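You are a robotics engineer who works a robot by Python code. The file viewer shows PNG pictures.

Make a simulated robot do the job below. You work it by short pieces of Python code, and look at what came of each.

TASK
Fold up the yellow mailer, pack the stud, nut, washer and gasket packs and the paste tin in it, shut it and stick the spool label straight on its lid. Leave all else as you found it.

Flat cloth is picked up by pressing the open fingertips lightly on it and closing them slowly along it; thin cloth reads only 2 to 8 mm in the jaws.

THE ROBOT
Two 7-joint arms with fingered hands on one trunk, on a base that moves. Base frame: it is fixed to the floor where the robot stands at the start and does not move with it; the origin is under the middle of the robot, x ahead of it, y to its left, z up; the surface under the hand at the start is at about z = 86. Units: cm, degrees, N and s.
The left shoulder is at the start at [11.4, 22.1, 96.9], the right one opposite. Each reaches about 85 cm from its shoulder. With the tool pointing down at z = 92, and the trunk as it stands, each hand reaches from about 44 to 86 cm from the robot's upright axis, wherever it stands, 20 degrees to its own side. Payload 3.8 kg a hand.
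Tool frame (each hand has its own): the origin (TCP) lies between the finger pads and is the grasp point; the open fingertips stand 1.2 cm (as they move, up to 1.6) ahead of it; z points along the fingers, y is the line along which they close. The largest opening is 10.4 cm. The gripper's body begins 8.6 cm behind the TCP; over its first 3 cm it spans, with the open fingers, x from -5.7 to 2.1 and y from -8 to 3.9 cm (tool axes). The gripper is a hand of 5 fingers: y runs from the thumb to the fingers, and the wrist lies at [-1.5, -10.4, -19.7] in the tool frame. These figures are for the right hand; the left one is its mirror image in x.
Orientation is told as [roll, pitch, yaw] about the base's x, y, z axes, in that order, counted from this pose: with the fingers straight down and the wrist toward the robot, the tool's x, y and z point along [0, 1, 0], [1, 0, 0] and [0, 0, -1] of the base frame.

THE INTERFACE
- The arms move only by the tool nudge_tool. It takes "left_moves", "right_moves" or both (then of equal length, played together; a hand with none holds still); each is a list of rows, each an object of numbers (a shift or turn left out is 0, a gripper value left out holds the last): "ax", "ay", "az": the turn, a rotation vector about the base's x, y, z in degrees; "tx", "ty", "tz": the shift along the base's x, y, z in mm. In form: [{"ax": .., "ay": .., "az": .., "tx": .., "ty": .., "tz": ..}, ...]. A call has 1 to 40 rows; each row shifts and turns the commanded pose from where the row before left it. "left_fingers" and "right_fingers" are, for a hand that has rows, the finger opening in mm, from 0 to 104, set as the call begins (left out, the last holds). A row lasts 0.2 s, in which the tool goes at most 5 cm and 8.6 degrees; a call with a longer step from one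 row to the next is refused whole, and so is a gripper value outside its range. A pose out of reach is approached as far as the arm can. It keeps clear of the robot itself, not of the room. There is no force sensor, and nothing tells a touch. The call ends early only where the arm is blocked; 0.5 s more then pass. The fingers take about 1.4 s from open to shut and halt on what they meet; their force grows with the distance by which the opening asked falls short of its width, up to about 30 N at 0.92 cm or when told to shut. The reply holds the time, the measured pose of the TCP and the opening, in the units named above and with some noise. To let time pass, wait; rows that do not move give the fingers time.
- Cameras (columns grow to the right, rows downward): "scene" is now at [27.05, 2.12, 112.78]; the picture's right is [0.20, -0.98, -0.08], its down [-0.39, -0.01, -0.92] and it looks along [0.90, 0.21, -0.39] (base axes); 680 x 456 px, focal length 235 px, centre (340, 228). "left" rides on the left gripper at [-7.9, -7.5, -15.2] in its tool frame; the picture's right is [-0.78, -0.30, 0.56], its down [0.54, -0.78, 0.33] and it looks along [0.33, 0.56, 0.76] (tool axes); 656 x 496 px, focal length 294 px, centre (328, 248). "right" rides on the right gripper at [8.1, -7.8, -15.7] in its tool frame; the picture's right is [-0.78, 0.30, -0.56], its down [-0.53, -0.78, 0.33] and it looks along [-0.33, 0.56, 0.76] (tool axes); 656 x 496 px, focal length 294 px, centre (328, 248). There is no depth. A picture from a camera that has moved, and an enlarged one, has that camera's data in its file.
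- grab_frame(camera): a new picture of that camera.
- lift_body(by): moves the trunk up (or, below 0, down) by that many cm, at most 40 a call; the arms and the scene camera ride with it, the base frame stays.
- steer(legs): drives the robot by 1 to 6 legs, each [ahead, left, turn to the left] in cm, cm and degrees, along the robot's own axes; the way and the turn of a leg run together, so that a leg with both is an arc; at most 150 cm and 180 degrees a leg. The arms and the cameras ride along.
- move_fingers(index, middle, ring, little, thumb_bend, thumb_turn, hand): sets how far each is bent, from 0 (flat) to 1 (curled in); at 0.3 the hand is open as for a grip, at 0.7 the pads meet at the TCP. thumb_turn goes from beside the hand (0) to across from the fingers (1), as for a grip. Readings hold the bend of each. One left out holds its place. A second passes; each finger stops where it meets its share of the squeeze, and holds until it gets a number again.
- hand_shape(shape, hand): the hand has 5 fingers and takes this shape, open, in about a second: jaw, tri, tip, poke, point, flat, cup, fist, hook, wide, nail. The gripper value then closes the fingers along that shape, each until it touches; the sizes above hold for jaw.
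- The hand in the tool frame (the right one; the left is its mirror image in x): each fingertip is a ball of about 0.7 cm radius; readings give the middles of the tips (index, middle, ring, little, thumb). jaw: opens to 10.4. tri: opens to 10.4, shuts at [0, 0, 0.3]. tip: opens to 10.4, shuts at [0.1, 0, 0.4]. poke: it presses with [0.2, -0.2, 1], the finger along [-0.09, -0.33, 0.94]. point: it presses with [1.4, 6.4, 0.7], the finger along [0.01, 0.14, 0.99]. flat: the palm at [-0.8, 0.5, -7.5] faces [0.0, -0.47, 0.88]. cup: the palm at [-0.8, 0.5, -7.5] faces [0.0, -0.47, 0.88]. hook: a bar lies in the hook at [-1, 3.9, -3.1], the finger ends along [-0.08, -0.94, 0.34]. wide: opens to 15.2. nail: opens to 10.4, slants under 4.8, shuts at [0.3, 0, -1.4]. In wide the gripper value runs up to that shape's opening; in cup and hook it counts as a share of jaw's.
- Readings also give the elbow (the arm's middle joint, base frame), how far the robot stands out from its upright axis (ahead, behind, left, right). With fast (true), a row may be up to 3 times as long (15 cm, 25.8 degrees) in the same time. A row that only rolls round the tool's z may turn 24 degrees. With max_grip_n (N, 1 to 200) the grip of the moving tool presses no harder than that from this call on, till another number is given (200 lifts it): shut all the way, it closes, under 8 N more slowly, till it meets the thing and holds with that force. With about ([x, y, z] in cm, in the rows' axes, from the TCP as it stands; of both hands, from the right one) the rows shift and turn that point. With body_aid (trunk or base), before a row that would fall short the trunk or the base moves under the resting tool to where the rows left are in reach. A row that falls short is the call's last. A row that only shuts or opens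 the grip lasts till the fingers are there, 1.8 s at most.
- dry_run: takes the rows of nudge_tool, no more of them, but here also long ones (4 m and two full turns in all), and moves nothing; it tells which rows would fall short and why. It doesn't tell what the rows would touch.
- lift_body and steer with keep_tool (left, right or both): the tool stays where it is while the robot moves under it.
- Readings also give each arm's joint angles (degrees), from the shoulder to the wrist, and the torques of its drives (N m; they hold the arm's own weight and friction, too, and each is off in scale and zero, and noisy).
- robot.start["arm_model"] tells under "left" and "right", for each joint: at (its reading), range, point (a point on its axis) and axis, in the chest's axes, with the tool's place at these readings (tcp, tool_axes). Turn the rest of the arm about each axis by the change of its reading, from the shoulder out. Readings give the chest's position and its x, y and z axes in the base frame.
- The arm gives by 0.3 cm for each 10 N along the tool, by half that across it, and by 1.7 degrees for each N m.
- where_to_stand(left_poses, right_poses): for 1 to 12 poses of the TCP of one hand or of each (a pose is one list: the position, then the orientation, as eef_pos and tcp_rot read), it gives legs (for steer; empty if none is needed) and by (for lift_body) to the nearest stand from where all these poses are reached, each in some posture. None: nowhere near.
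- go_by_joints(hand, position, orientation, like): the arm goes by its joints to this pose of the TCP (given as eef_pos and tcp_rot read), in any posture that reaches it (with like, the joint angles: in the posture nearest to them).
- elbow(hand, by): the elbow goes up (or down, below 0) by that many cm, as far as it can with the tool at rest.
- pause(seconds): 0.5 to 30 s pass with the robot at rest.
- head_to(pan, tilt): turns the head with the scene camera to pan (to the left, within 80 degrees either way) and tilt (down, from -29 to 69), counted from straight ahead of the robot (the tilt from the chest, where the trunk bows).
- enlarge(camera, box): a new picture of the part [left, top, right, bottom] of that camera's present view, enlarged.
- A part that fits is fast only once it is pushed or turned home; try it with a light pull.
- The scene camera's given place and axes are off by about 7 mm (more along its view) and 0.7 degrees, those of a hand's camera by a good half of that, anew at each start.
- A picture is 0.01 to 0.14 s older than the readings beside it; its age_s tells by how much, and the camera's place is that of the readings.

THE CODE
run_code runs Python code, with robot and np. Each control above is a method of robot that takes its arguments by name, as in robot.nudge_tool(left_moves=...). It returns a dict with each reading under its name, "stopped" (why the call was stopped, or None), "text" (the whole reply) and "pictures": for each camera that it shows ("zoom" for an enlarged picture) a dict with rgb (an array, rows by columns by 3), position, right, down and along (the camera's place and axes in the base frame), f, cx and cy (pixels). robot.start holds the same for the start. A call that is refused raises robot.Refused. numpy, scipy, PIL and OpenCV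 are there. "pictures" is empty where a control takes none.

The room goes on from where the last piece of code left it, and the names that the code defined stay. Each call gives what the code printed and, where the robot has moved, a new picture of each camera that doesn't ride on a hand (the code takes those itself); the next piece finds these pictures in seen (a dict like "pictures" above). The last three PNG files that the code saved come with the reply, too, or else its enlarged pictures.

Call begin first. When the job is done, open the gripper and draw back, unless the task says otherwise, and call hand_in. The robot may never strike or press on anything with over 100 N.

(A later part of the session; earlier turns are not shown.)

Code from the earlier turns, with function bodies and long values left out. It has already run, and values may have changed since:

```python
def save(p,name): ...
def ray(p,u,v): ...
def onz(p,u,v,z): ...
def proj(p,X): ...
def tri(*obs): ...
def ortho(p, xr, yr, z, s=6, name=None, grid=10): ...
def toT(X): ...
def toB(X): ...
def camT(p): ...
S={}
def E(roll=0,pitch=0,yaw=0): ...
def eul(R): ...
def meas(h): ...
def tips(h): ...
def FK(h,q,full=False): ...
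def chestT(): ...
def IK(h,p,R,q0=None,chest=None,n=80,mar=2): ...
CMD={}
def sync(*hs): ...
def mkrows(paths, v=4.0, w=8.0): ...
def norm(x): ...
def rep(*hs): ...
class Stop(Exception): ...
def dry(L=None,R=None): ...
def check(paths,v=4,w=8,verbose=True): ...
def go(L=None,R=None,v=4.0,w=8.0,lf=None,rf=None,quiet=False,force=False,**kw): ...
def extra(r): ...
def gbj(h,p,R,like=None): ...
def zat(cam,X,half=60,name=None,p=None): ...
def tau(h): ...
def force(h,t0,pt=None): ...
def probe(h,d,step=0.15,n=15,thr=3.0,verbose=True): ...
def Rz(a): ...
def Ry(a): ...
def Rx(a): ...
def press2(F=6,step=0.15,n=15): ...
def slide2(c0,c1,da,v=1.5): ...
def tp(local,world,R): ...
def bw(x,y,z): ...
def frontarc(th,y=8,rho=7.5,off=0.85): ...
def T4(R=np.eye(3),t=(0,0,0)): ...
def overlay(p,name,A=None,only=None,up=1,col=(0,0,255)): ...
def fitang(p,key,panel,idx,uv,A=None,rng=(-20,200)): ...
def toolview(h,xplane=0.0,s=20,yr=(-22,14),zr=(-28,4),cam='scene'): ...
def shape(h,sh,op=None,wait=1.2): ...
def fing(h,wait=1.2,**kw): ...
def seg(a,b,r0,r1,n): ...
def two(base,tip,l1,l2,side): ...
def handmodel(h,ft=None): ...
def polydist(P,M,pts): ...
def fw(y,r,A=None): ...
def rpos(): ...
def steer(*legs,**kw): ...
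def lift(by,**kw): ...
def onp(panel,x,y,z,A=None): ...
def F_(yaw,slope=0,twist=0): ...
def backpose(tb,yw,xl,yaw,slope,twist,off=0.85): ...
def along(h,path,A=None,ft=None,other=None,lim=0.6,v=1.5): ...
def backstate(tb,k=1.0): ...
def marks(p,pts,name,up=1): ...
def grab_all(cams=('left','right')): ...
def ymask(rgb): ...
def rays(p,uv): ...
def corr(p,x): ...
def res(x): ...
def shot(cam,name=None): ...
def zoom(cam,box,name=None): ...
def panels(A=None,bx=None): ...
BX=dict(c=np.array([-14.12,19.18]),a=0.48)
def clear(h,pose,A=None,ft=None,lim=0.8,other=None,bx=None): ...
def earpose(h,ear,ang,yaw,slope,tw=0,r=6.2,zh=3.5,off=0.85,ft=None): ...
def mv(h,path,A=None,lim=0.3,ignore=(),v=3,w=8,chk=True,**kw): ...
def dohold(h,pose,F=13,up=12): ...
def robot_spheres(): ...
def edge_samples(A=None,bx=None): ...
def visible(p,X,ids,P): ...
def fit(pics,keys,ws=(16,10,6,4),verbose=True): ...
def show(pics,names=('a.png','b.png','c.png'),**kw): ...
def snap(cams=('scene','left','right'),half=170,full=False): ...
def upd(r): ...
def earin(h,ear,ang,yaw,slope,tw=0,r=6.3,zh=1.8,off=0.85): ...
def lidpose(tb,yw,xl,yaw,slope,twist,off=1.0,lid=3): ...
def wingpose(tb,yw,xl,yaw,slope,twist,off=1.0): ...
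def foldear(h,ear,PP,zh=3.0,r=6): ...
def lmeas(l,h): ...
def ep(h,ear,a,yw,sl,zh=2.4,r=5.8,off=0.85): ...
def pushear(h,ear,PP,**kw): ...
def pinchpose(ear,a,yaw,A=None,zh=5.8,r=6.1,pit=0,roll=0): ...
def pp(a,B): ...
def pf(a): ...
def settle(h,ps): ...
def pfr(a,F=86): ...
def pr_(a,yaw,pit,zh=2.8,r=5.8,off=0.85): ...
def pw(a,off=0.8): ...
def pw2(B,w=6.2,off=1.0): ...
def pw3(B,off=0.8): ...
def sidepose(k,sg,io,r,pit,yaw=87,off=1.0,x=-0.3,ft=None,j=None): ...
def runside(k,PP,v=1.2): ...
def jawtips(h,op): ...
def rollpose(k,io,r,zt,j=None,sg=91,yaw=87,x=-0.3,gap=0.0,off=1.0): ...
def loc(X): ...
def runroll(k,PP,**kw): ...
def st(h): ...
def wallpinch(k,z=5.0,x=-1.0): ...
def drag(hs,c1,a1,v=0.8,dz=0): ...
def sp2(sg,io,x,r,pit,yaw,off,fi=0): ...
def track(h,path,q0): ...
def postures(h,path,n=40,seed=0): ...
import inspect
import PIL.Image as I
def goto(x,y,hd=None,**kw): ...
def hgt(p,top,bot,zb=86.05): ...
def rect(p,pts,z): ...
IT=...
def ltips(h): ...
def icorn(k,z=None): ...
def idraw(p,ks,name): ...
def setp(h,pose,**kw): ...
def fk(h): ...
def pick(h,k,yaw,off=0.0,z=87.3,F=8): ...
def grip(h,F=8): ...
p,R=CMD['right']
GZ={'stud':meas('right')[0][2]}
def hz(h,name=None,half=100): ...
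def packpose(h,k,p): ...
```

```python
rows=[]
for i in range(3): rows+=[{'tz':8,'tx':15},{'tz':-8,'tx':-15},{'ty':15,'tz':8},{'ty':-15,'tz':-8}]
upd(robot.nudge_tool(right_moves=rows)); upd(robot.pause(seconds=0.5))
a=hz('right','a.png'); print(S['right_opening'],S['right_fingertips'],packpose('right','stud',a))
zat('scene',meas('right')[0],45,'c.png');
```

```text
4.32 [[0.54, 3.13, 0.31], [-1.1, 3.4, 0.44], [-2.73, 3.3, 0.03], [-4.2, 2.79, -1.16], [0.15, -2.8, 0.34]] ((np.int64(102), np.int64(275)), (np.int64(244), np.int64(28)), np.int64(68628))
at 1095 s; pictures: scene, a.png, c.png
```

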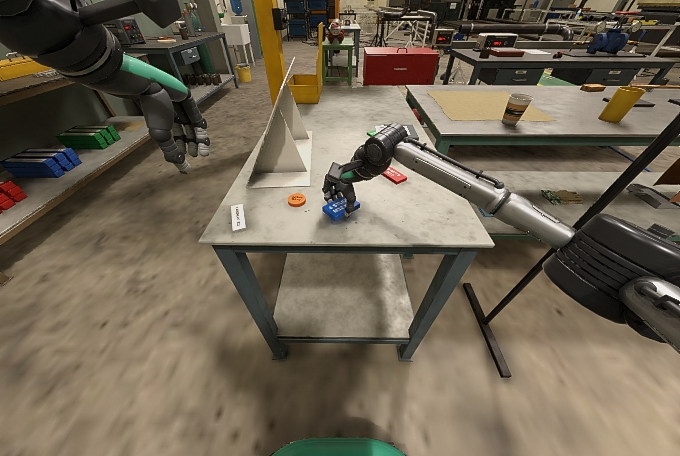

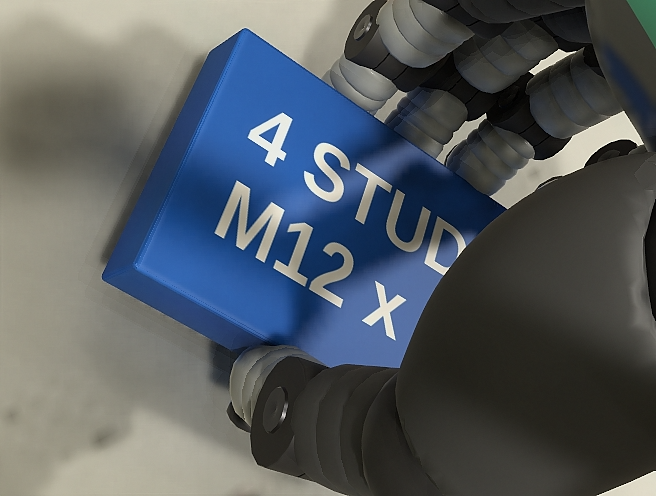

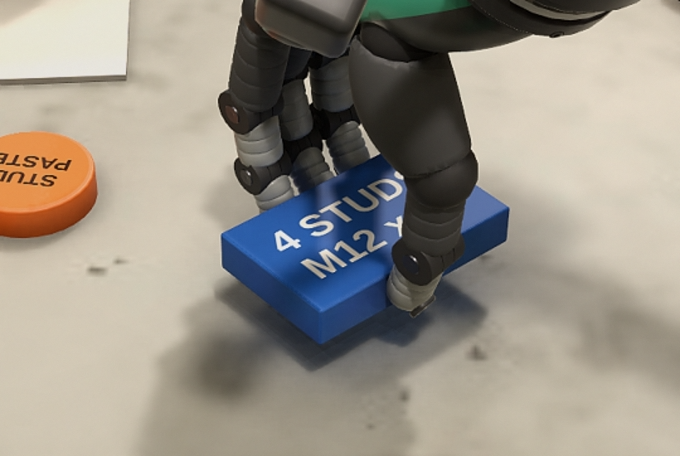

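```python
sync('left','right'); c,hd=rpos()
p,R=CMD['right']
go(R=[(p+[0,0,10],R),(np.array([c[0]+14,c[1]+52,104.]),E(0,0,120))],v=2.5,w=5)
p,R=CMD['left']
go(L=(np.array([c[0]-20,c[1]+48,106.]),E(0,0,70)),lf=70)
goto(26,-160); goto(26,-146)
print(S['right_opening'],S['stands out'])
Rg=E(0,0,35.4)
go(L=(np.r_[IT['nut']['c'],97.],Rg),v=3)
upd(robot.pause(seconds=0.5))
q=shot('left'); idraw(q,['nut','gask'],'a.png')
zl=zat('left',np.r_[IT['nut']['c'],87.2],90); idraw(zl,['nut'],'b.png')
```

```text
right p [  24.93 -107.49  104.05] eul [  0.   0. 120.] err [ 0.15 -0.03  0.05] [ 0.  -0.  -0.1] open 4.32 q [ 83.  55. -55. 112.  74. -80.  24.]
left p [  -9.18 -111.56  105.92] eul [ 0.  0. 70.] err [ 0.03 -0.1  -0.08] [0.1 0.3 0.1] open 7.11 q [ 84.  63. -53. 120.  76. -83.  32.]
None [] (array([  26.18, -160.24]), 91.3)
None [] (array([  25.71, -146.06]), 91.0)
4.33 [59.2, 36.8, 54.7, 52.4]
left p [ 26.42 -77.88  96.98] eul [ 0.  0. 35.] err [-0.08  0.02 -0.02] [-0.1  0.1 -0.1] open 7.11 q [ 90.   5. -60.  41.  78. -68. -26.]
at 1107 s; pictures: scene, a.png, b.png
```

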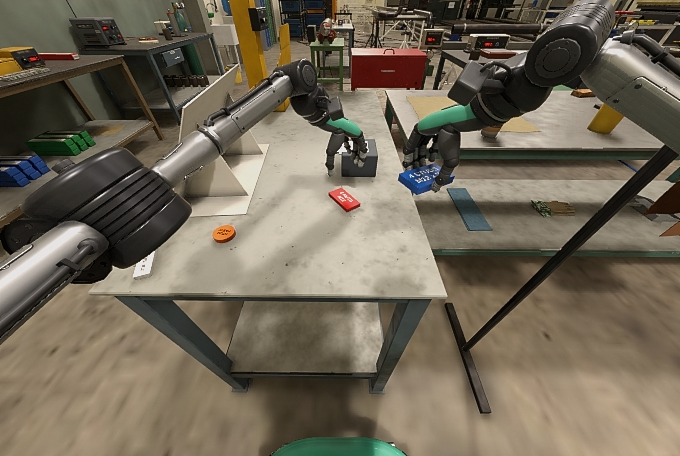

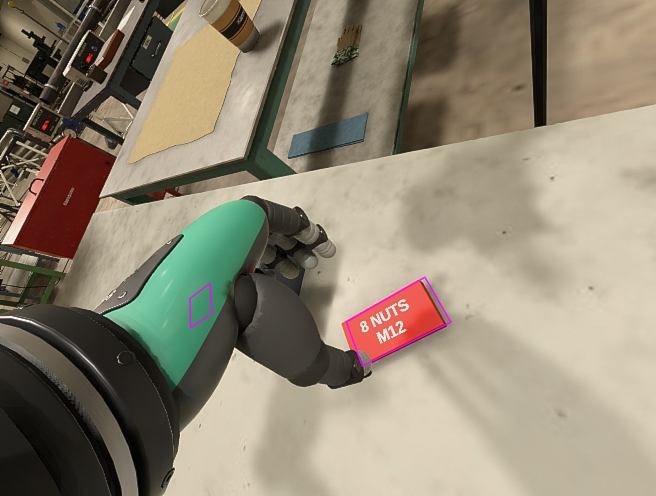

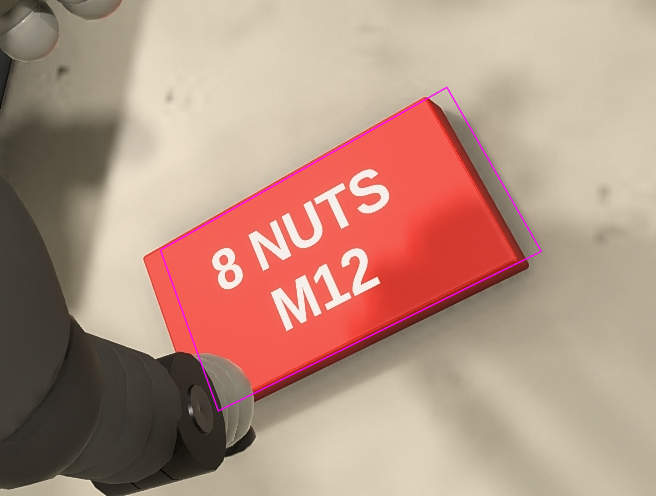

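```python
P=[onz(zl,u,v,87.17) for u,v in [(143,257),(426,97),(521,261)]]; print(P,(P[0]+P[2])/2, np.degrees(np.arctan2(*(P[0]-P[1])[1::-1])))
IT['nut']['c']=((P[0]+P[2])/2)[:2]
pick('left','nut',35.4,off=0.5,z=87.2)
def down_to(h,zt):
    d=zt-tips(h)[[0,1,4],2].min()
    if abs(d)>0.06:
        p,R=CMD[h]; setp(h,(p+[0,0,d],R),v=0.5,quiet=True); upd(robot.pause(seconds=0.5))
    print('tips z',tips(h)[:,2])
down_to('left',86.68)
grip('left',25)
p,R=CMD['left']; GZ['nut']=meas('left')[0][2]
go(L=(p+[0,0,2],R),v=0.5); upd(robot.pause(seconds=1.0))
print(S['left_opening'],GZ,S['left_fingertips'])
hz('left','a.png')
zat('scene',meas('left')[0],40,'b.png');
```

```text
[array([ 25.43, -72.4 ,  87.17]), array([ 30.65, -79.8 ,  87.17]), array([ 26.99, -82.48,  87.17])] [ 26.21 -77.44  87.17] 125.24668908163495
left p [ 26.6  -77.83  87.2 ] eul [ 0.  0. 35.] err [0.11 0.02 0.  ] [0.1 0.1 0. ] open 7.11 q [ 82.   4. -63.  38.  78. -59. -31.]
tips z [86.72 86.83 87.26 88.4  86.96]
tips z [86.72 86.83 87.26 88.4  86.96]
left p [ 26.65 -77.81  87.22] eul [ 0.  0. 35.] err [0.15 0.04 0.01] [0.1 0.1 0. ] open 4.19 q [ 82.   4. -63.  38.  78. -59. -31.]
open 3.51 [[-0.64, 2.62, 0.31], [1.09, 2.56, 0.42], [2.77, 2.52, -0.01], [4.24, 2.13, -1.21], [-0.08, -2.89, 0.37]]
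left p [ 26.52 -77.69  89.12] eul [ 0.  0. 35.] err [ 0.02  0.16 -0.09] [0.1 0.1 0. ] open 3.5 q [ 84.   4. -63.  39.  78. -61. -30.]
3.49 {'stud': np.float64(87.12), 'nut': np.float64(87.22)} [[-0.64, 2.62, 0.31], [1.09, 2.56, 0.42], [2.77, 2.52, -0.01], [4.24, 2.13, -1.21], [-0.01, -2.89, 0.25]]
at 1115 s; pictures: scene, a.png, b.png
```

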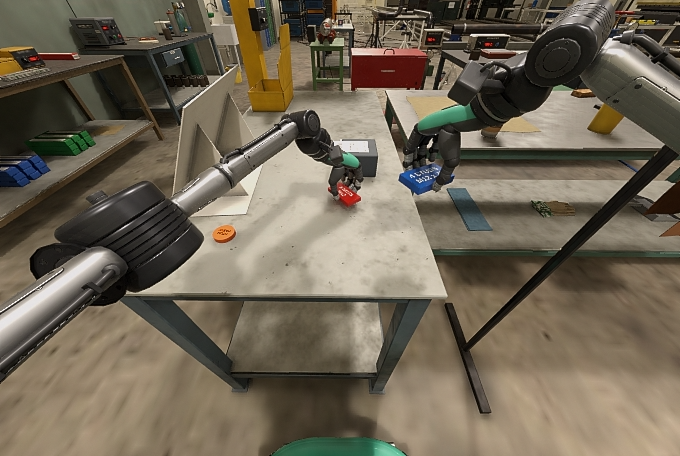

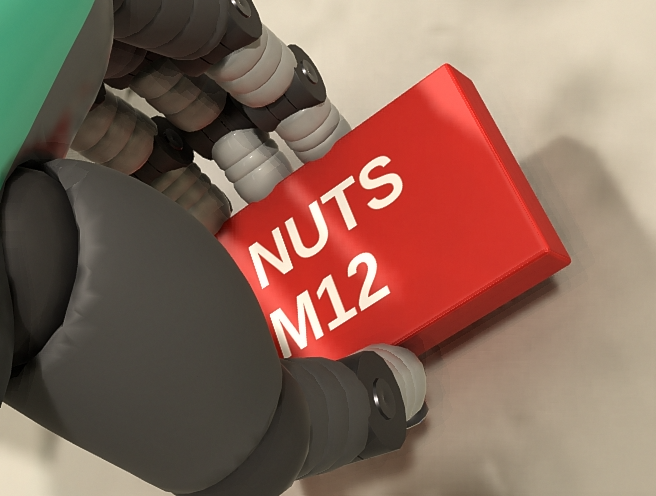

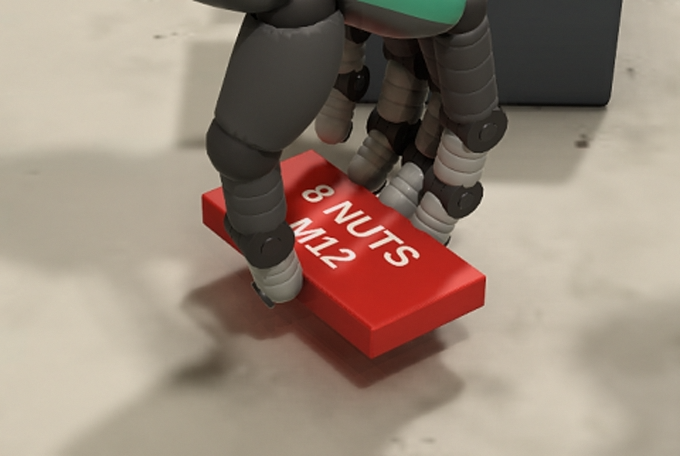

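```python
def shake(h):
    rows=[]
    for i in range(3): rows+=[{'tz':8,'tx':12},{'tz':-8,'tx':-12},{'ty':12,'tz':8},{'ty':-12,'tz':-8}]
    upd(robot.nudge_tool(**{h+'_moves':rows})); upd(robot.pause(seconds=2))
    print(S[h+'_opening'],S[h+'_fingertips'])
shake('left'); hz('left','a.png')
assert S['left_opening']>3.3
sync('left','right'); c,hd=rpos(); p,R=CMD['left']
go(L=[(p+[0,-2,8],R),(np.array([c[0]-14,c[1]+52,104.]),E(0,0,60))],v=2.5,w=5)
print(S['left_opening'],S['right_opening'])
hz('left','b.png'); hz('right','c.png');
```

```text
3.44 [[-0.64, 2.62, 0.31], [1.09, 2.56, 0.42], [2.79, 2.62, -0.06], [4.24, 2.13, -1.21], [-0.01, -2.89, 0.25]]
left p [ 11.82 -94.05 103.87] eul [-0. -0. 60.] err [ 0.11  0.02 -0.13] [ 0.2 -0.3 -0.2] open 3.43 q [ 83.  51. -57. 111.  74. -79.  24.]
3.43 4.36
at 1123 s; pictures: scene, a.png, b.png, c.png
```

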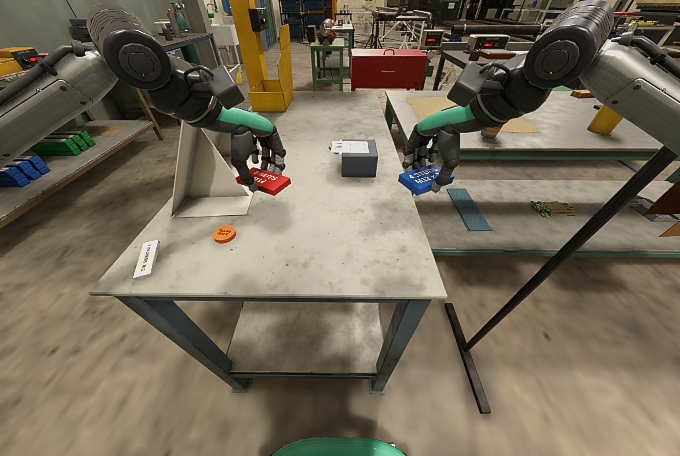

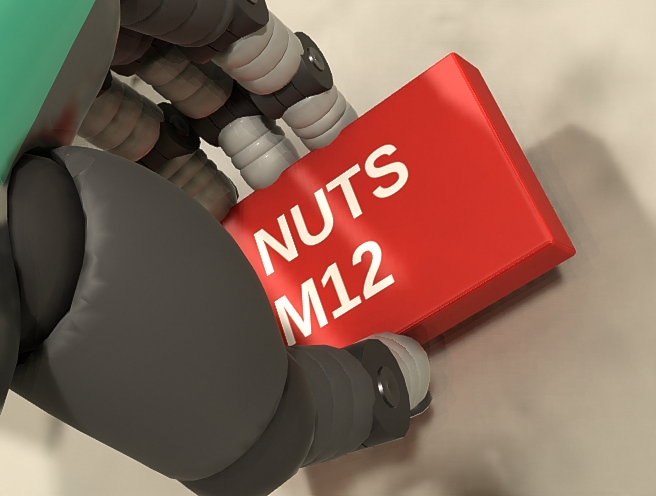

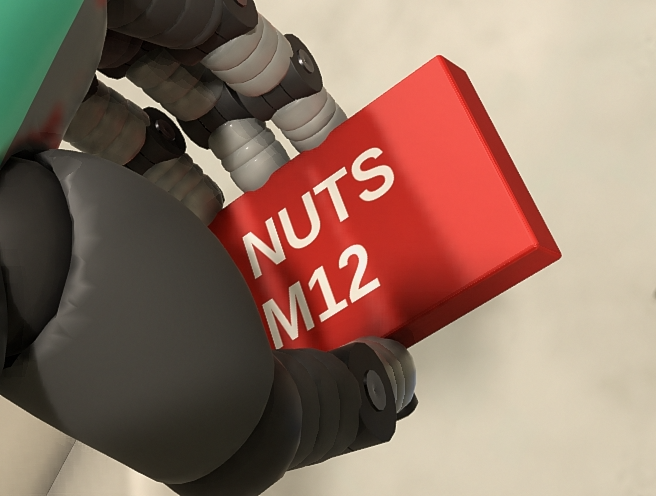

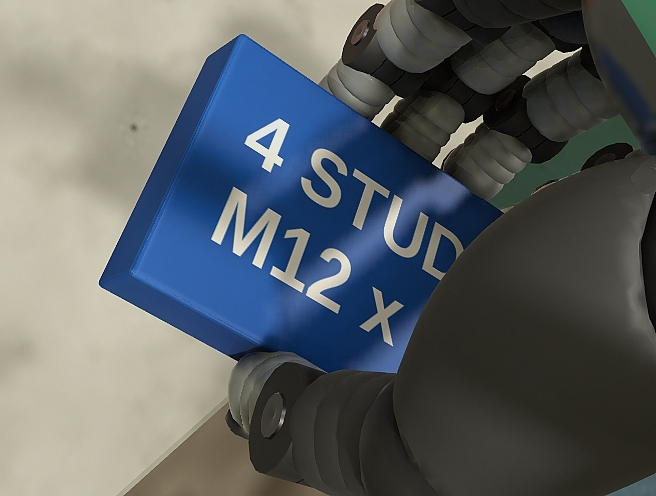

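```python
def op(): return (S['left_opening'],S['right_opening'])
goto(26,-162); print(op())
goto(-92,-162); print(op())
goto(-92,-50,0); print(op())
goto(-92,8,0); print(op())
pics=snap(['scene']); fit(pics,['x','y','a']); show(pics)
hz('left','b.png'); hz('right','c.png');
```

```text
None [] (array([  25.92, -161.8 ]), 91.3)
(3.43, 4.37)
None [] (array([ -93.65, -160.21]), 89.7)
(3.45, 4.28)
None [] (array([ -93.87, -160.31]), 0.4)
None [] (array([-91.8 , -48.58]), 0.3)
(3.41, 4.28)
None [] (array([-92.32,   7.06]), 0.7)
(3.41, 4.28)
fit [-12.29   7.81] 0.13 {} res 0.49
at 1145 s; pictures: scene, a.png, b.png, c.png
```

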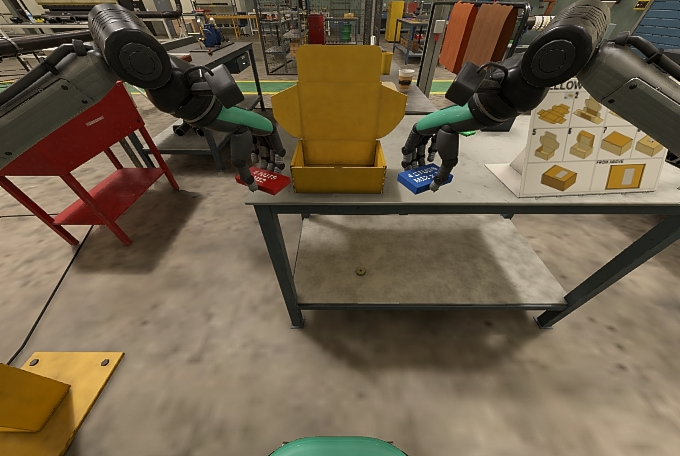

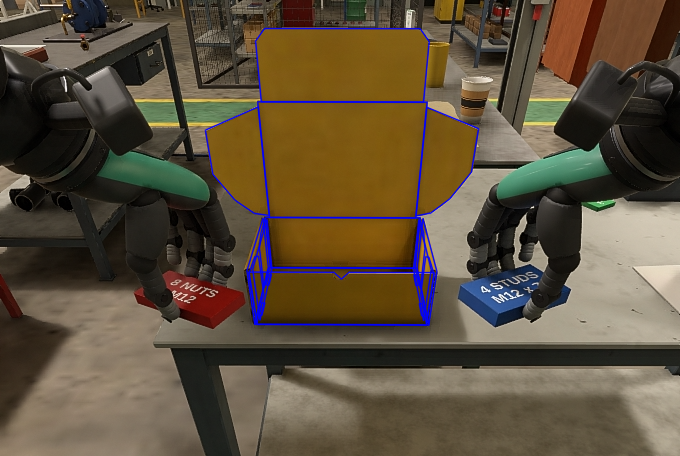

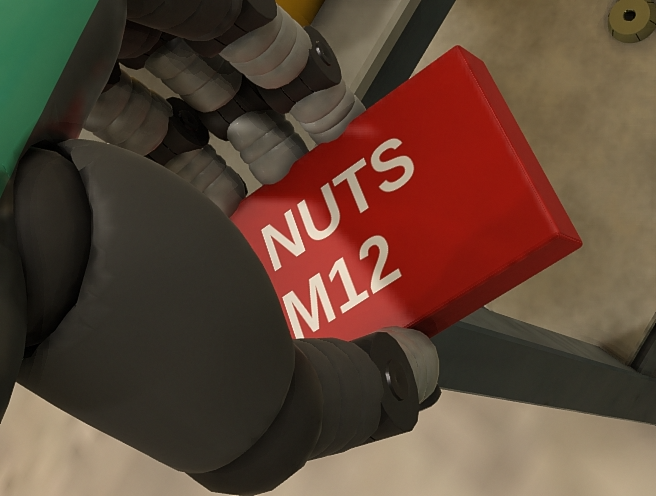

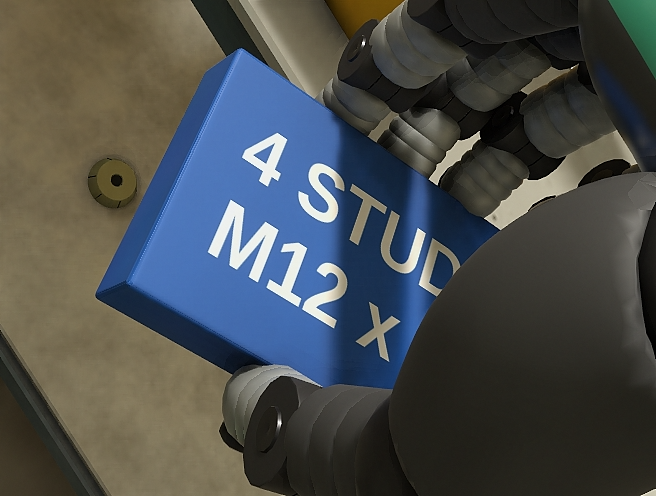

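```python
goto(-70,8,0)
pics=snap(['scene']); fit(pics,['x','y','a'])
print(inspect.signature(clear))
for h,s in (('right',-1),('left',1)):
  for x in (1.0,2.0):
    for y in (4.5,5.5,6.5):
        pose=(bw(x,s*y,87.5),E(0,0,-s*90+BX['a']))
        r={}
        for dz in (0,3,6,10):
            c=clear(h,(pose[0]+[0,0,dz],pose[1]),lim=1.2)
            for k,v in c.items():
                if k not in r or (v[0] if isinstance(v,tuple) else v)<(r[k][0] if isinstance(r[k],tuple) else r[k]): r[k]=v
        print(h,x,y,r)
```

```text
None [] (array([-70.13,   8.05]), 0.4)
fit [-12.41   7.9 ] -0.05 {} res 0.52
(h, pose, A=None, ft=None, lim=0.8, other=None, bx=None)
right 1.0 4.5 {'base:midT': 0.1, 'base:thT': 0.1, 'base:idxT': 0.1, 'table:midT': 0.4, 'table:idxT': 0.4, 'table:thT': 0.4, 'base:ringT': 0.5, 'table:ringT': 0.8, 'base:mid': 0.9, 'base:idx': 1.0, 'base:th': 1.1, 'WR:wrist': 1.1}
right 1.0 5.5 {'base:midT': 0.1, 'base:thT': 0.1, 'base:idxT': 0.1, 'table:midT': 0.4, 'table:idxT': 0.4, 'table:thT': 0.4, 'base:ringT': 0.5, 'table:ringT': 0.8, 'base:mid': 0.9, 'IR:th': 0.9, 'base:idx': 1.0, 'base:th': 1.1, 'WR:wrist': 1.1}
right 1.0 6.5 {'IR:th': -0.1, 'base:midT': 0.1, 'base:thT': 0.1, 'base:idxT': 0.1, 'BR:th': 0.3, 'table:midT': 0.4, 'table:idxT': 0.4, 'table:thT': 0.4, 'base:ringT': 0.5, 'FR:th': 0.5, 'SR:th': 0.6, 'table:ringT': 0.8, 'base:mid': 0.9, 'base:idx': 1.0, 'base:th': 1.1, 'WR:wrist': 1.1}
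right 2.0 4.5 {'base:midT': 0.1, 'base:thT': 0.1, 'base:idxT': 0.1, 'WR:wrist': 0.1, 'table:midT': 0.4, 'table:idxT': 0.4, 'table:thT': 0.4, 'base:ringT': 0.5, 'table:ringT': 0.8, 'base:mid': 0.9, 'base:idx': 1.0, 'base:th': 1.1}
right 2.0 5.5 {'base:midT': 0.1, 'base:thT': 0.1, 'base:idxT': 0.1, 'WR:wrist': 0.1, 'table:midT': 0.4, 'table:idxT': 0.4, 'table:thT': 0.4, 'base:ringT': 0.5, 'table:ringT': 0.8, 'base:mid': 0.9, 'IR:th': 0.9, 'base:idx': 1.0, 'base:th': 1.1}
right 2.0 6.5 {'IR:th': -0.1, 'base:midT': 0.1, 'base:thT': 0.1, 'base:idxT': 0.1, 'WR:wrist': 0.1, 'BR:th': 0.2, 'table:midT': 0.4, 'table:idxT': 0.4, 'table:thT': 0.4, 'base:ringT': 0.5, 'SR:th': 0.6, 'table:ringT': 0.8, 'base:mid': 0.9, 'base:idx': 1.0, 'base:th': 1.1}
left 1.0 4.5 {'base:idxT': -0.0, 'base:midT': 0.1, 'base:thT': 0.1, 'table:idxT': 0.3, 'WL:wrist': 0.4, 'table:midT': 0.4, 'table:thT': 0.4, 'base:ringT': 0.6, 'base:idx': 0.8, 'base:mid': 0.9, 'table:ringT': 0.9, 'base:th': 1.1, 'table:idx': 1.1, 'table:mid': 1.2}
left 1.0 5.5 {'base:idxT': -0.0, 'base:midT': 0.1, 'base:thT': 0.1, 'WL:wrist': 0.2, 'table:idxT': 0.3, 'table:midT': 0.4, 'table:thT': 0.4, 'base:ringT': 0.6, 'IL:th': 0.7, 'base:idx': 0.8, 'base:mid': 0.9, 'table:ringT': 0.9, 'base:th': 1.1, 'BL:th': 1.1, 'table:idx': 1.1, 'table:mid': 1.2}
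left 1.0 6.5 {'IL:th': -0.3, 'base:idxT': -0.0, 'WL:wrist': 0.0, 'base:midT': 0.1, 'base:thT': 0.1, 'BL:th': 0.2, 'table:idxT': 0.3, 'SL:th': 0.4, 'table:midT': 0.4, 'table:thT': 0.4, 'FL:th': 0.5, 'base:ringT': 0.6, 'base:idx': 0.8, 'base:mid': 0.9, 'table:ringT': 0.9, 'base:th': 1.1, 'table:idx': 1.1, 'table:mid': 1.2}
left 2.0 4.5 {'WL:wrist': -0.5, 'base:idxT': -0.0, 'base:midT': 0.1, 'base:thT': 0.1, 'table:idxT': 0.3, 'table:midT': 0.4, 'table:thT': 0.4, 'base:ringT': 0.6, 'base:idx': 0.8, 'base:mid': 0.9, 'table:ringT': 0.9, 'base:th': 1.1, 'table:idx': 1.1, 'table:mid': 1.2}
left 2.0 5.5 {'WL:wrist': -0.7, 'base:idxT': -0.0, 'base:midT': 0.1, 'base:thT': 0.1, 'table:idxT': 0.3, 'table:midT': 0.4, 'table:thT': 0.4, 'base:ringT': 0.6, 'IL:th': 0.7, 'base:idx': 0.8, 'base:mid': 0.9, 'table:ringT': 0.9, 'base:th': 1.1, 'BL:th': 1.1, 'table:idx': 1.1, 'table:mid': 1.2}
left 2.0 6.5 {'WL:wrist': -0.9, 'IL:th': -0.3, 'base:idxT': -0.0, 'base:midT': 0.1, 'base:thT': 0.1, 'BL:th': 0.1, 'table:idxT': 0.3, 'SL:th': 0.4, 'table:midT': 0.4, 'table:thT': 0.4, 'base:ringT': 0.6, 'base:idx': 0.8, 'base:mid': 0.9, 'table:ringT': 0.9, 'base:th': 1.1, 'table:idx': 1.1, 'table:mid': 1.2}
at 1148 s; pictures: scene, 1645_zoom.png
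```

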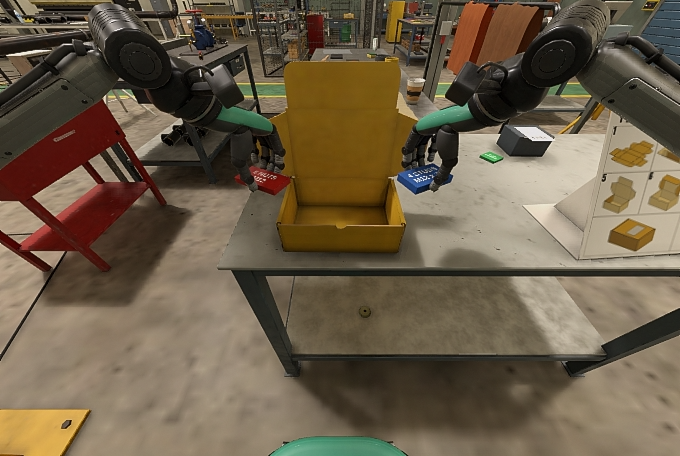

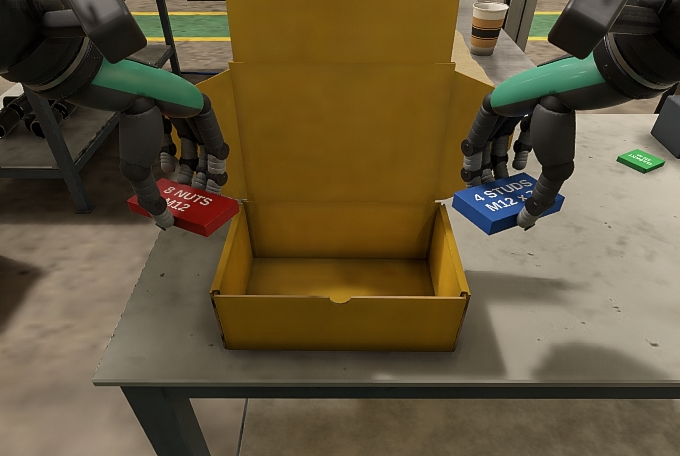

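```python
sync('left','right')
def place(h,x,y,z,yaw,opn,hover=100.):
    R=E(0,0,yaw+BX['a']); P=bw(x,y,z)
    mv(h,[(bw(x-1.5,y,max(hover,CMD[h][0][2])),R),(bw(x-1.5,y,hover),R),(bw(x,y,z+4),R)],v=2.5,w=6)
    settle(h,(bw(x,y,z+4),R)); p,R1=CMD[h]
    setp(h,(p+[0,0,-3.3],R1),v=1.0,quiet=True); upd(robot.pause(seconds=0.5))
    d=z-meas(h)[0][2]
    setp(h,(CMD[h][0]+[0,0,d],R1),v=0.3); upd(robot.pause(seconds=0.5))
    print('tips',tips(h)[:,2],'loc',loc(meas(h)[0]))
def release(h,opn,up=13,back=1.5):
    p,R=CMD[h]
    setp(h,(p+[0,0,0.01],R),force=True,max_grip_n=200,**{fk(h):opn}); upd(robot.pause(seconds=1.0))
    setp(h,[(p+[0,0,3],R)],v=1.0,quiet=True)
    setp(h,[(p+[-back,0,up],R)],v=2.5)
# move left hand a bit aside first
p,R=CMD['left']; go(L=(p+[-2,5,0],R))
place('right',1.6,-5.1,87.45,87,62)
pics=snap(['scene','right']); show(pics)
```

```text
left p [-19.76  26.96 103.88] eul [ -0.  -0. -31.] err [ 0.12  0.13 -0.09] [-0.1 -0.1 -0. ] open 3.41 q [ 80.  62. -53. 116.  79. -77.  19.]
right p [-10.91   2.77  87.53] eul [-0. -0. 87.] err [-0.1  -0.03  0.04] [ 0.2 -0.1 -0.1] open 4.28 q [ 74.  26. -60.  66.  92. -75. -56.]
tips [87.23 87.22 87.58 88.71 87.19] loc [ 1.49 -5.15  1.33]
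at 1156 s; pictures: scene, a.png, b.png
```

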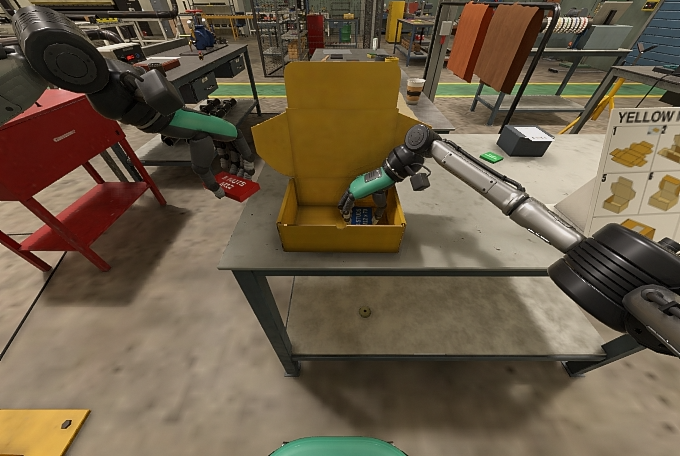

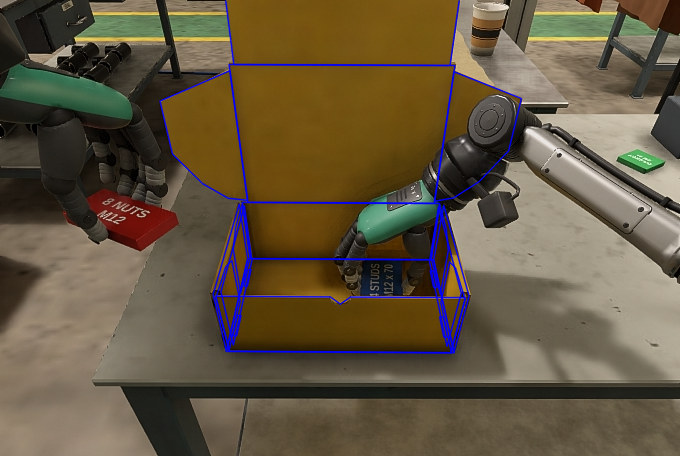

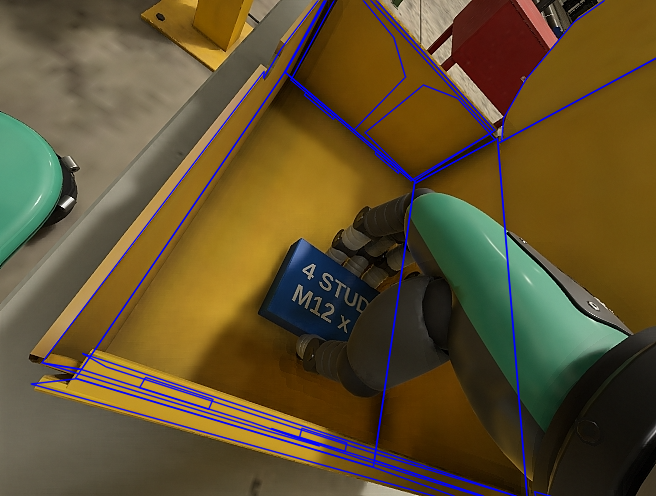

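```python
release('right',64)
c,hd=rpos()
mv('right',[(np.array([c[0]+50,c[1]-20,104.]),E(0,0,30))],v=3)
place('left',1.3,5.3,87.5,-83,58)
pics=snap(['scene','left']); show(pics)
```

```text
right p [-10.89   2.76  87.48] eul [-0. -0. 87.] err [-0.08 -0.04 -0.02] [ 0.1 -0.2 -0.2] open 6.42 q [ 74.  25. -60.  66.  92. -75. -56.]
right p [-12.6    2.78 100.37] eul [-0.  0. 87.] err [-0.29 -0.02 -0.12] [-0.  -0.3 -0.2] open 6.36 q [ 84.  27. -56.  72.  95. -85. -45.]
left p [-11.14  13.19  87.54] eul [  0.   0. -83.] err [-0.03 -0.01 -0.01] [ 0.  -0.2  0.1] open 3.39 q [ 74.  24. -61.  67.  90. -73. -51.]
tips [87.06 87.2  87.64 88.75 87.26] loc [1.26 5.29 1.33]
at 1170 s; pictures: scene, a.png, b.png
```

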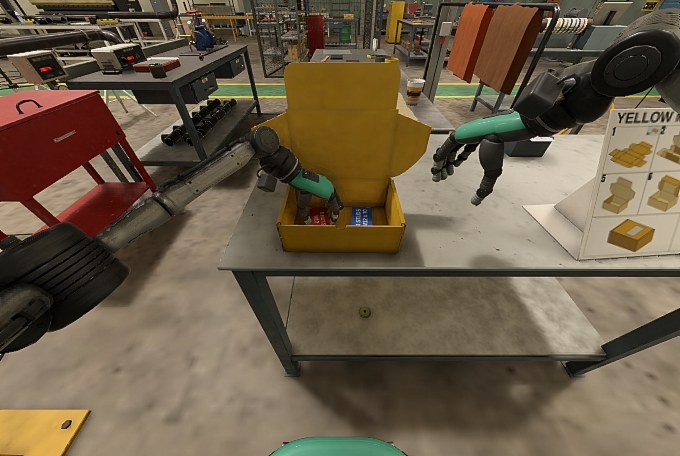

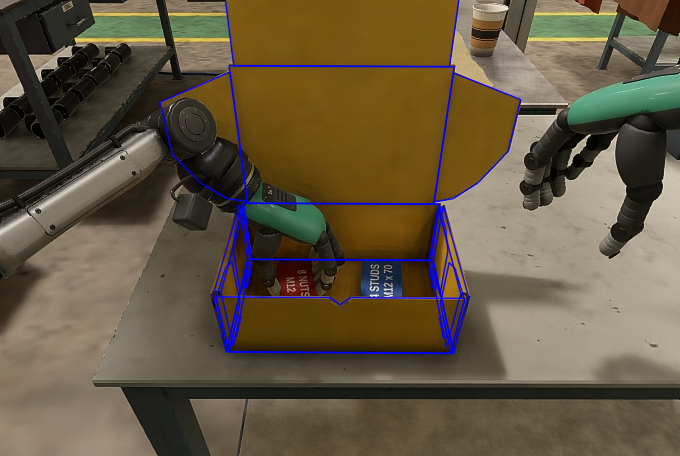

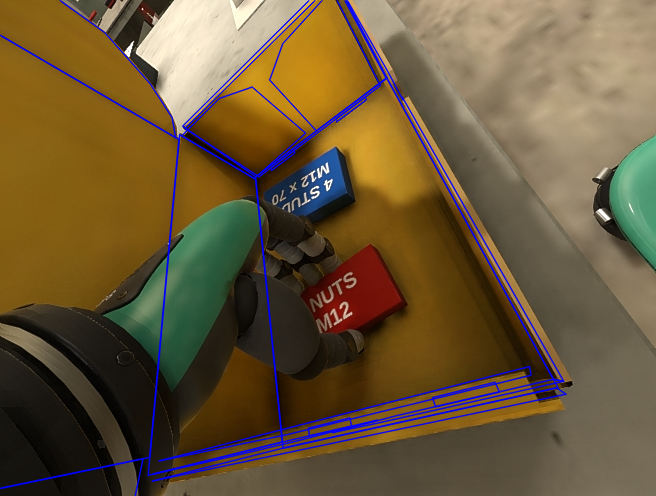

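```python
release('left',58)
q=shot('left'); I.fromarray(q['rgb']).save('a.png'); QB=q
c,hd=rpos()
mv('left',[(np.array([c[0]+50,c[1]+20,104.]),E(0,0,-30))],v=3)
goto(-92,8); goto(-92,-80); goto(-92,-161); goto(0,-161,90)
print(rpos())
z5=zat('scene',np.array([-9,-96,87.]),55); idraw(z5,['wash','tin'],'b.png')
```

```text
left p [-11.15  13.19  87.56] eul [  0.   0. -83.] err [-0.04 -0.01  0.  ] [ 0.  -0.1  0.1] open 5.9 q [ 74.  24. -61.  67.  90. -73. -50.]
left p [-12.51  13.42 100.71] eul [  0.   0. -83.] err [0.1  0.22 0.16] [ 0.  -0.2  0.1] open 5.85 q [ 85.  26. -57.  73.  94. -83. -41.]
None [] (array([-92.17,   8.52]), 0.9)
None [] (array([-92.29, -80.31]), 0.8)
None [] (array([ -91.31, -161.46]), 1.3)
None [] (array([ -91.62, -161.23]), 88.2)
None [] (array([   0.32, -160.52]), 88.7)
(array([   0.32, -160.52]), 88.7)
at 1199 s; pictures: scene, a.png, b.png
```

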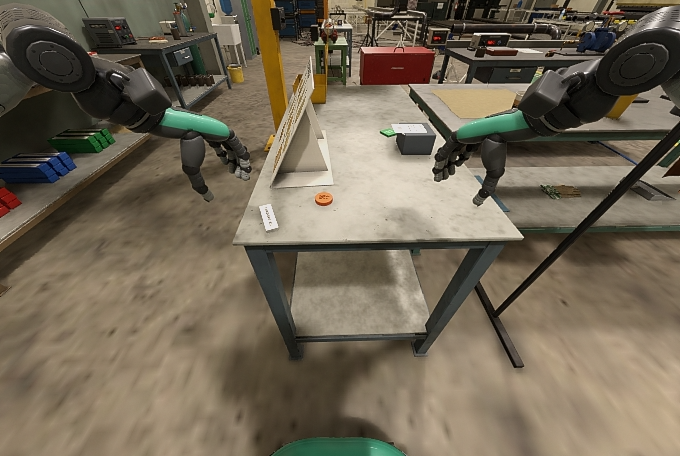

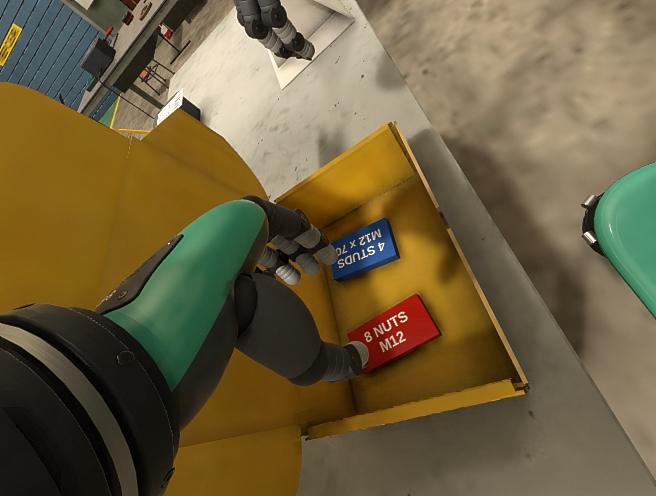

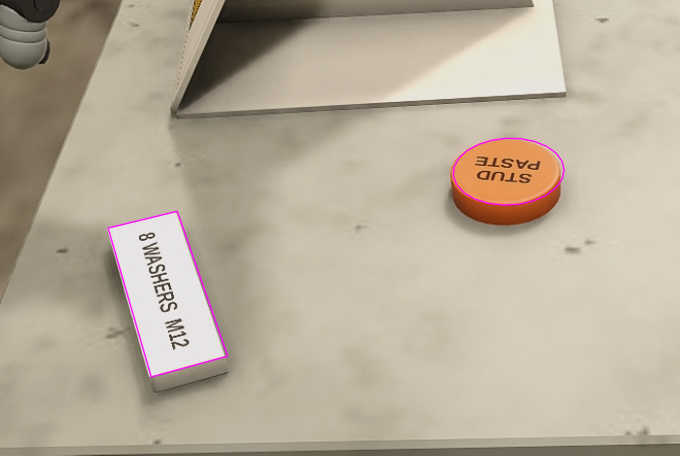

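```python
sync('left','right')
shape('left','nail',op=45,wait=1.5)
p,R=CMD['left']
for o in (45,40,30):
    go(L=(p+[0,0,0.01*o/45],R),lf=o,quiet=True,force=True); upd(robot.pause(seconds=1.0))
    print(o,S['left_opening'],S['left_fingertips'],S['left_bend'])
zat('scene',meas('left')[0],45,'c.png')
Rg=E(0,0,21.9)
go(L=(np.r_[IT['wash']['c'],96.],Rg),v=3,lf=42)
upd(robot.pause(seconds=0.8))
q=shot('left'); idraw(q,['wash','tin'],'a.png')
zl=zat('left',np.r_[IT['wash']['c'],86.9],100); idraw(zl,['wash'],'b.png')
```

```text
45 4.44 [[-0.06, 3.07, -1.42], [0.93, -0.32, -4.68], [2.48, -0.68, -5.59], [3.67, -0.84, -6.22], [-0.09, -3.0, -1.54]] [0.61, 0.93, 0.95, 0.96, 0.4, 1.0]
40 4.14 [[-0.22, 2.71, -1.36], [0.84, -0.4, -4.67], [2.49, -0.66, -5.55], [3.64, -0.76, -6.12], [-0.08, -2.87, -1.53]] [0.64, 0.93, 0.95, 0.96, 0.43, 1.0]
30 2.92 [[-0.16, 2.11, -1.4], [0.89, -0.35, -4.71], [2.56, -0.7, -5.58], [3.78, -0.78, -6.07], [-0.27, -2.23, -1.44]] [0.7, 0.93, 0.95, 0.96, 0.5, 1.0]
left p [-15.86 -99.21  96.11] eul [-0. -0. 22.] err [0.14 0.09 0.11] [-0.1 -0.2 -0. ] open 4.17 q [ 78.  39. -54.  73.  92. -78. -41.]
at 1211 s; pictures: scene, c.png, a.png, b.png
```

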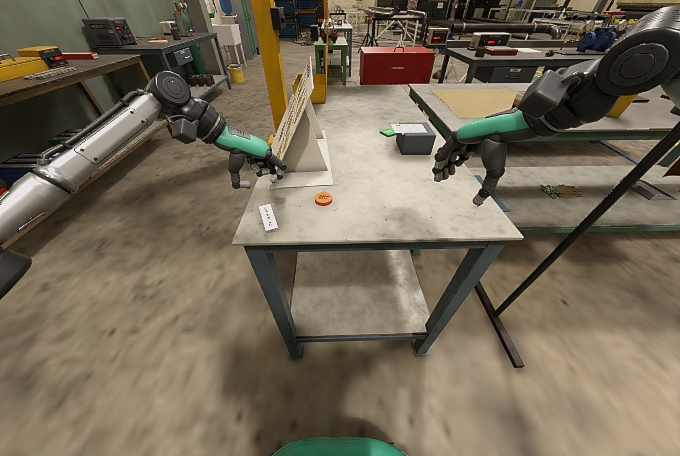

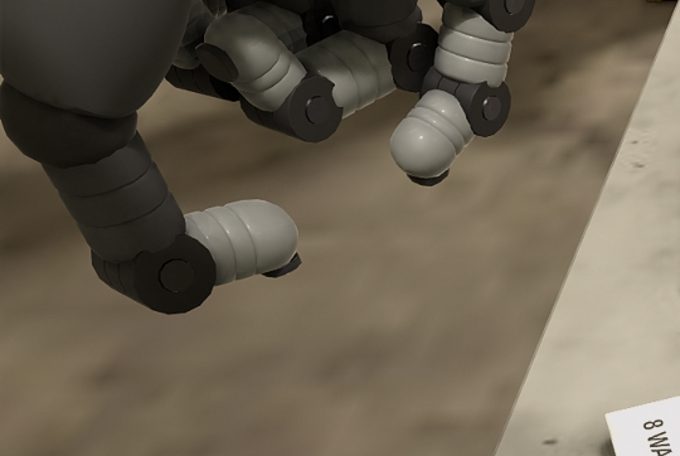

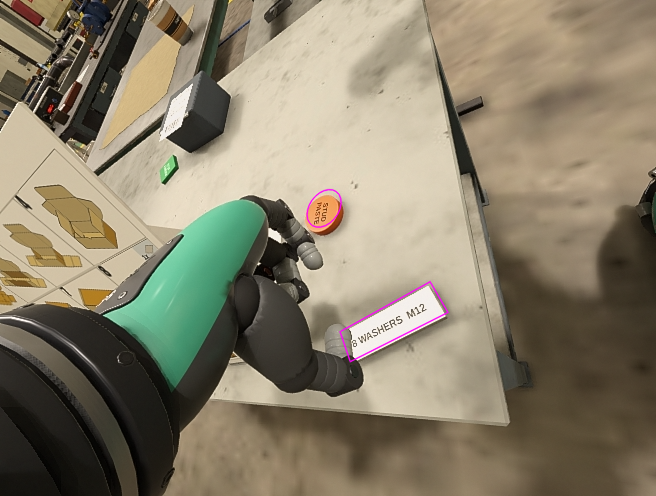

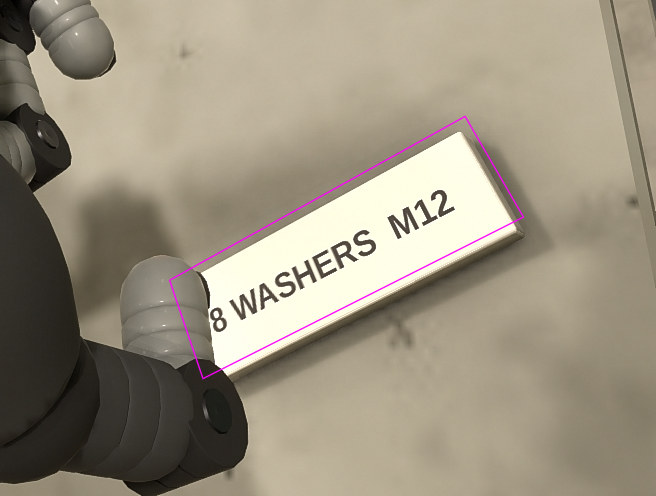

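```python
P=[onz(zl,u,v,86.85) for u,v in [(462,131),(517,230)]]; e=P[1]-P[0]; m=(P[0]+P[1])/2
d=Rz(111.9)@np.array([1,0,0]); print(P,np.linalg.norm(e),m+5*d)
IT['wash']['c']=(m+5*d)[:2]
shape('left','tri',op=50,wait=2)
print(S['left_fingertips'])
pick('left','wash',21.9,off=0.2,z=87.2)
probe_r=None
down_to('left',86.6)
print(S['left_joint torques'])
hz('left','a.png'); zat('scene',meas('left')[0],45,'b.png');
```

```text
[array([ -13.14, -103.26,   86.85]), array([ -15.85, -104.31,   86.85])] 2.897790111417776 [-16.36 -99.15  86.85]
[[-0.76, 3.17, 0.38], [0.81, 3.11, 0.45], [2.56, -0.7, -5.58], [3.73, -0.8, -6.18], [0.01, -3.3, 0.28]]
left p [-16.36 -99.27  87.18] eul [-0. -0. 22.] err [-0.07  0.07 -0.02] [ 0.  -0.1  0.1] open 4.96 q [ 70.  40. -56.  71.  91. -70. -46.]
tips z [86.71 86.81 92.76 93.36 86.89]
tips z [86.7  86.78 92.75 93.35 86.88]
[14.93, 1.97, 4.43, 1.87, 0.16, -0.03, 0.04]
at 1221 s; pictures: scene, a.png, b.png
```

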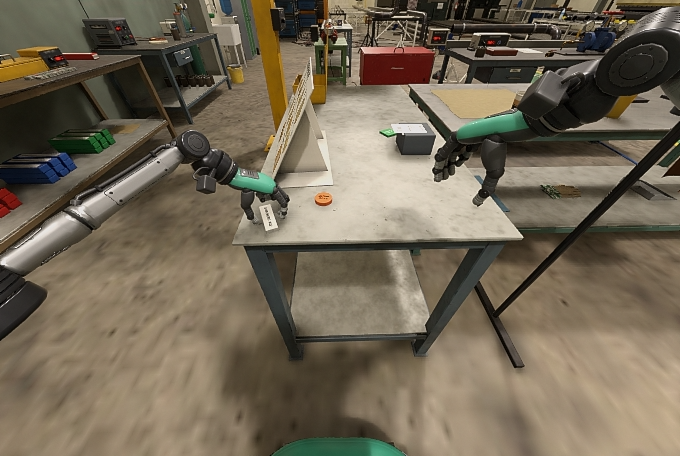

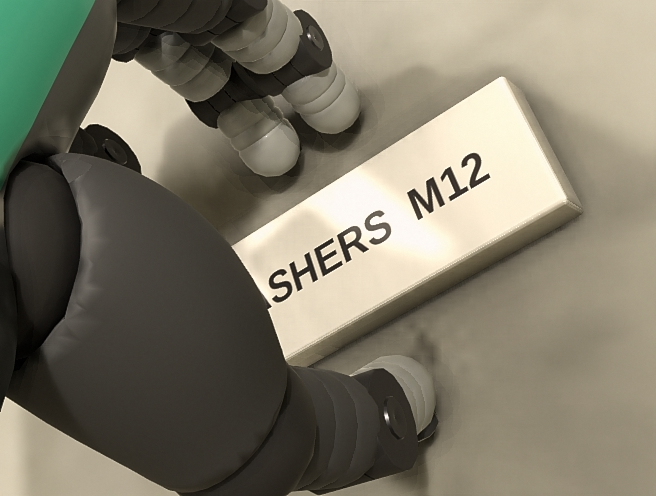

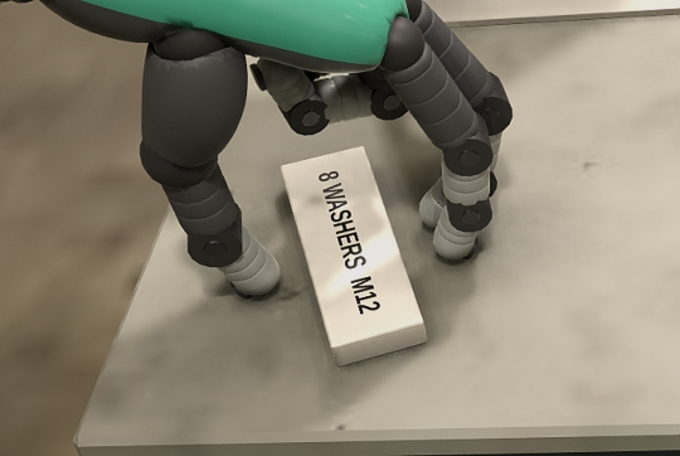

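```python
p,R=CMD['left']; R=E(0,-1.5,21.9)
go(L=(p+[0,0,-0.15],R),v=0.3,lf=38,force=True); upd(robot.pause(seconds=0.8)); print(tips('left')[:,2],S['left_joint torques'])
grip('left',12)
GZ['wash']=meas('left')[0][2]; print(tips('left')[:,2])
p,R=CMD['left']
go(L=(p+[0,0,1.6],R),v=0.4); upd(robot.pause(seconds=1.0))
print(S['left_opening'],S['left_fingertips'])
hz('left','a.png'); zat('scene',meas('left')[0],35,'b.png');
```

```text
left p [-16.43 -99.53  87.23] eul [ 0. -1. 22.] err [-0.15 -0.2   0.29] [0.1 0.5 0.1] open 4.36 q [ 70.  40. -56.  72.  92. -69. -47.]
[86.79 86.93 92.85 93.52 86.92] [12.44, 2.98, 3.37, 0.83, -0.39, -0.3, -0.05]
left p [-16.51 -99.51  87.36] eul [ 0. -1. 22.] err [-0.23 -0.18  0.41] [0.  0.4 0.1] open 2.32 q [ 70.  40. -56.  72.  92. -69. -47.]
open 2.28 [[-0.86, 1.56, 0.41], [0.99, 1.7, 0.38], [2.52, -0.57, -6.47], [3.72, -0.63, -6.96], [0.04, -2.41, 0.38]]
[86.98 87.02 93.83 94.32 86.93]
left p [-16.44 -99.41  88.37] eul [ 0. -1. 22.] err [-0.16 -0.07 -0.18] [0.  0.2 0.1] open 2.28 q [ 70.  41. -55.  73.  92. -70. -46.]
2.28 [[-0.86, 1.56, 0.41], [0.99, 1.7, 0.38], [2.51, -0.35, -6.6], [3.72, -0.58, -7.09], [0.09, -2.29, 0.3]]
at 1227 s; pictures: scene, a.png, b.png
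```

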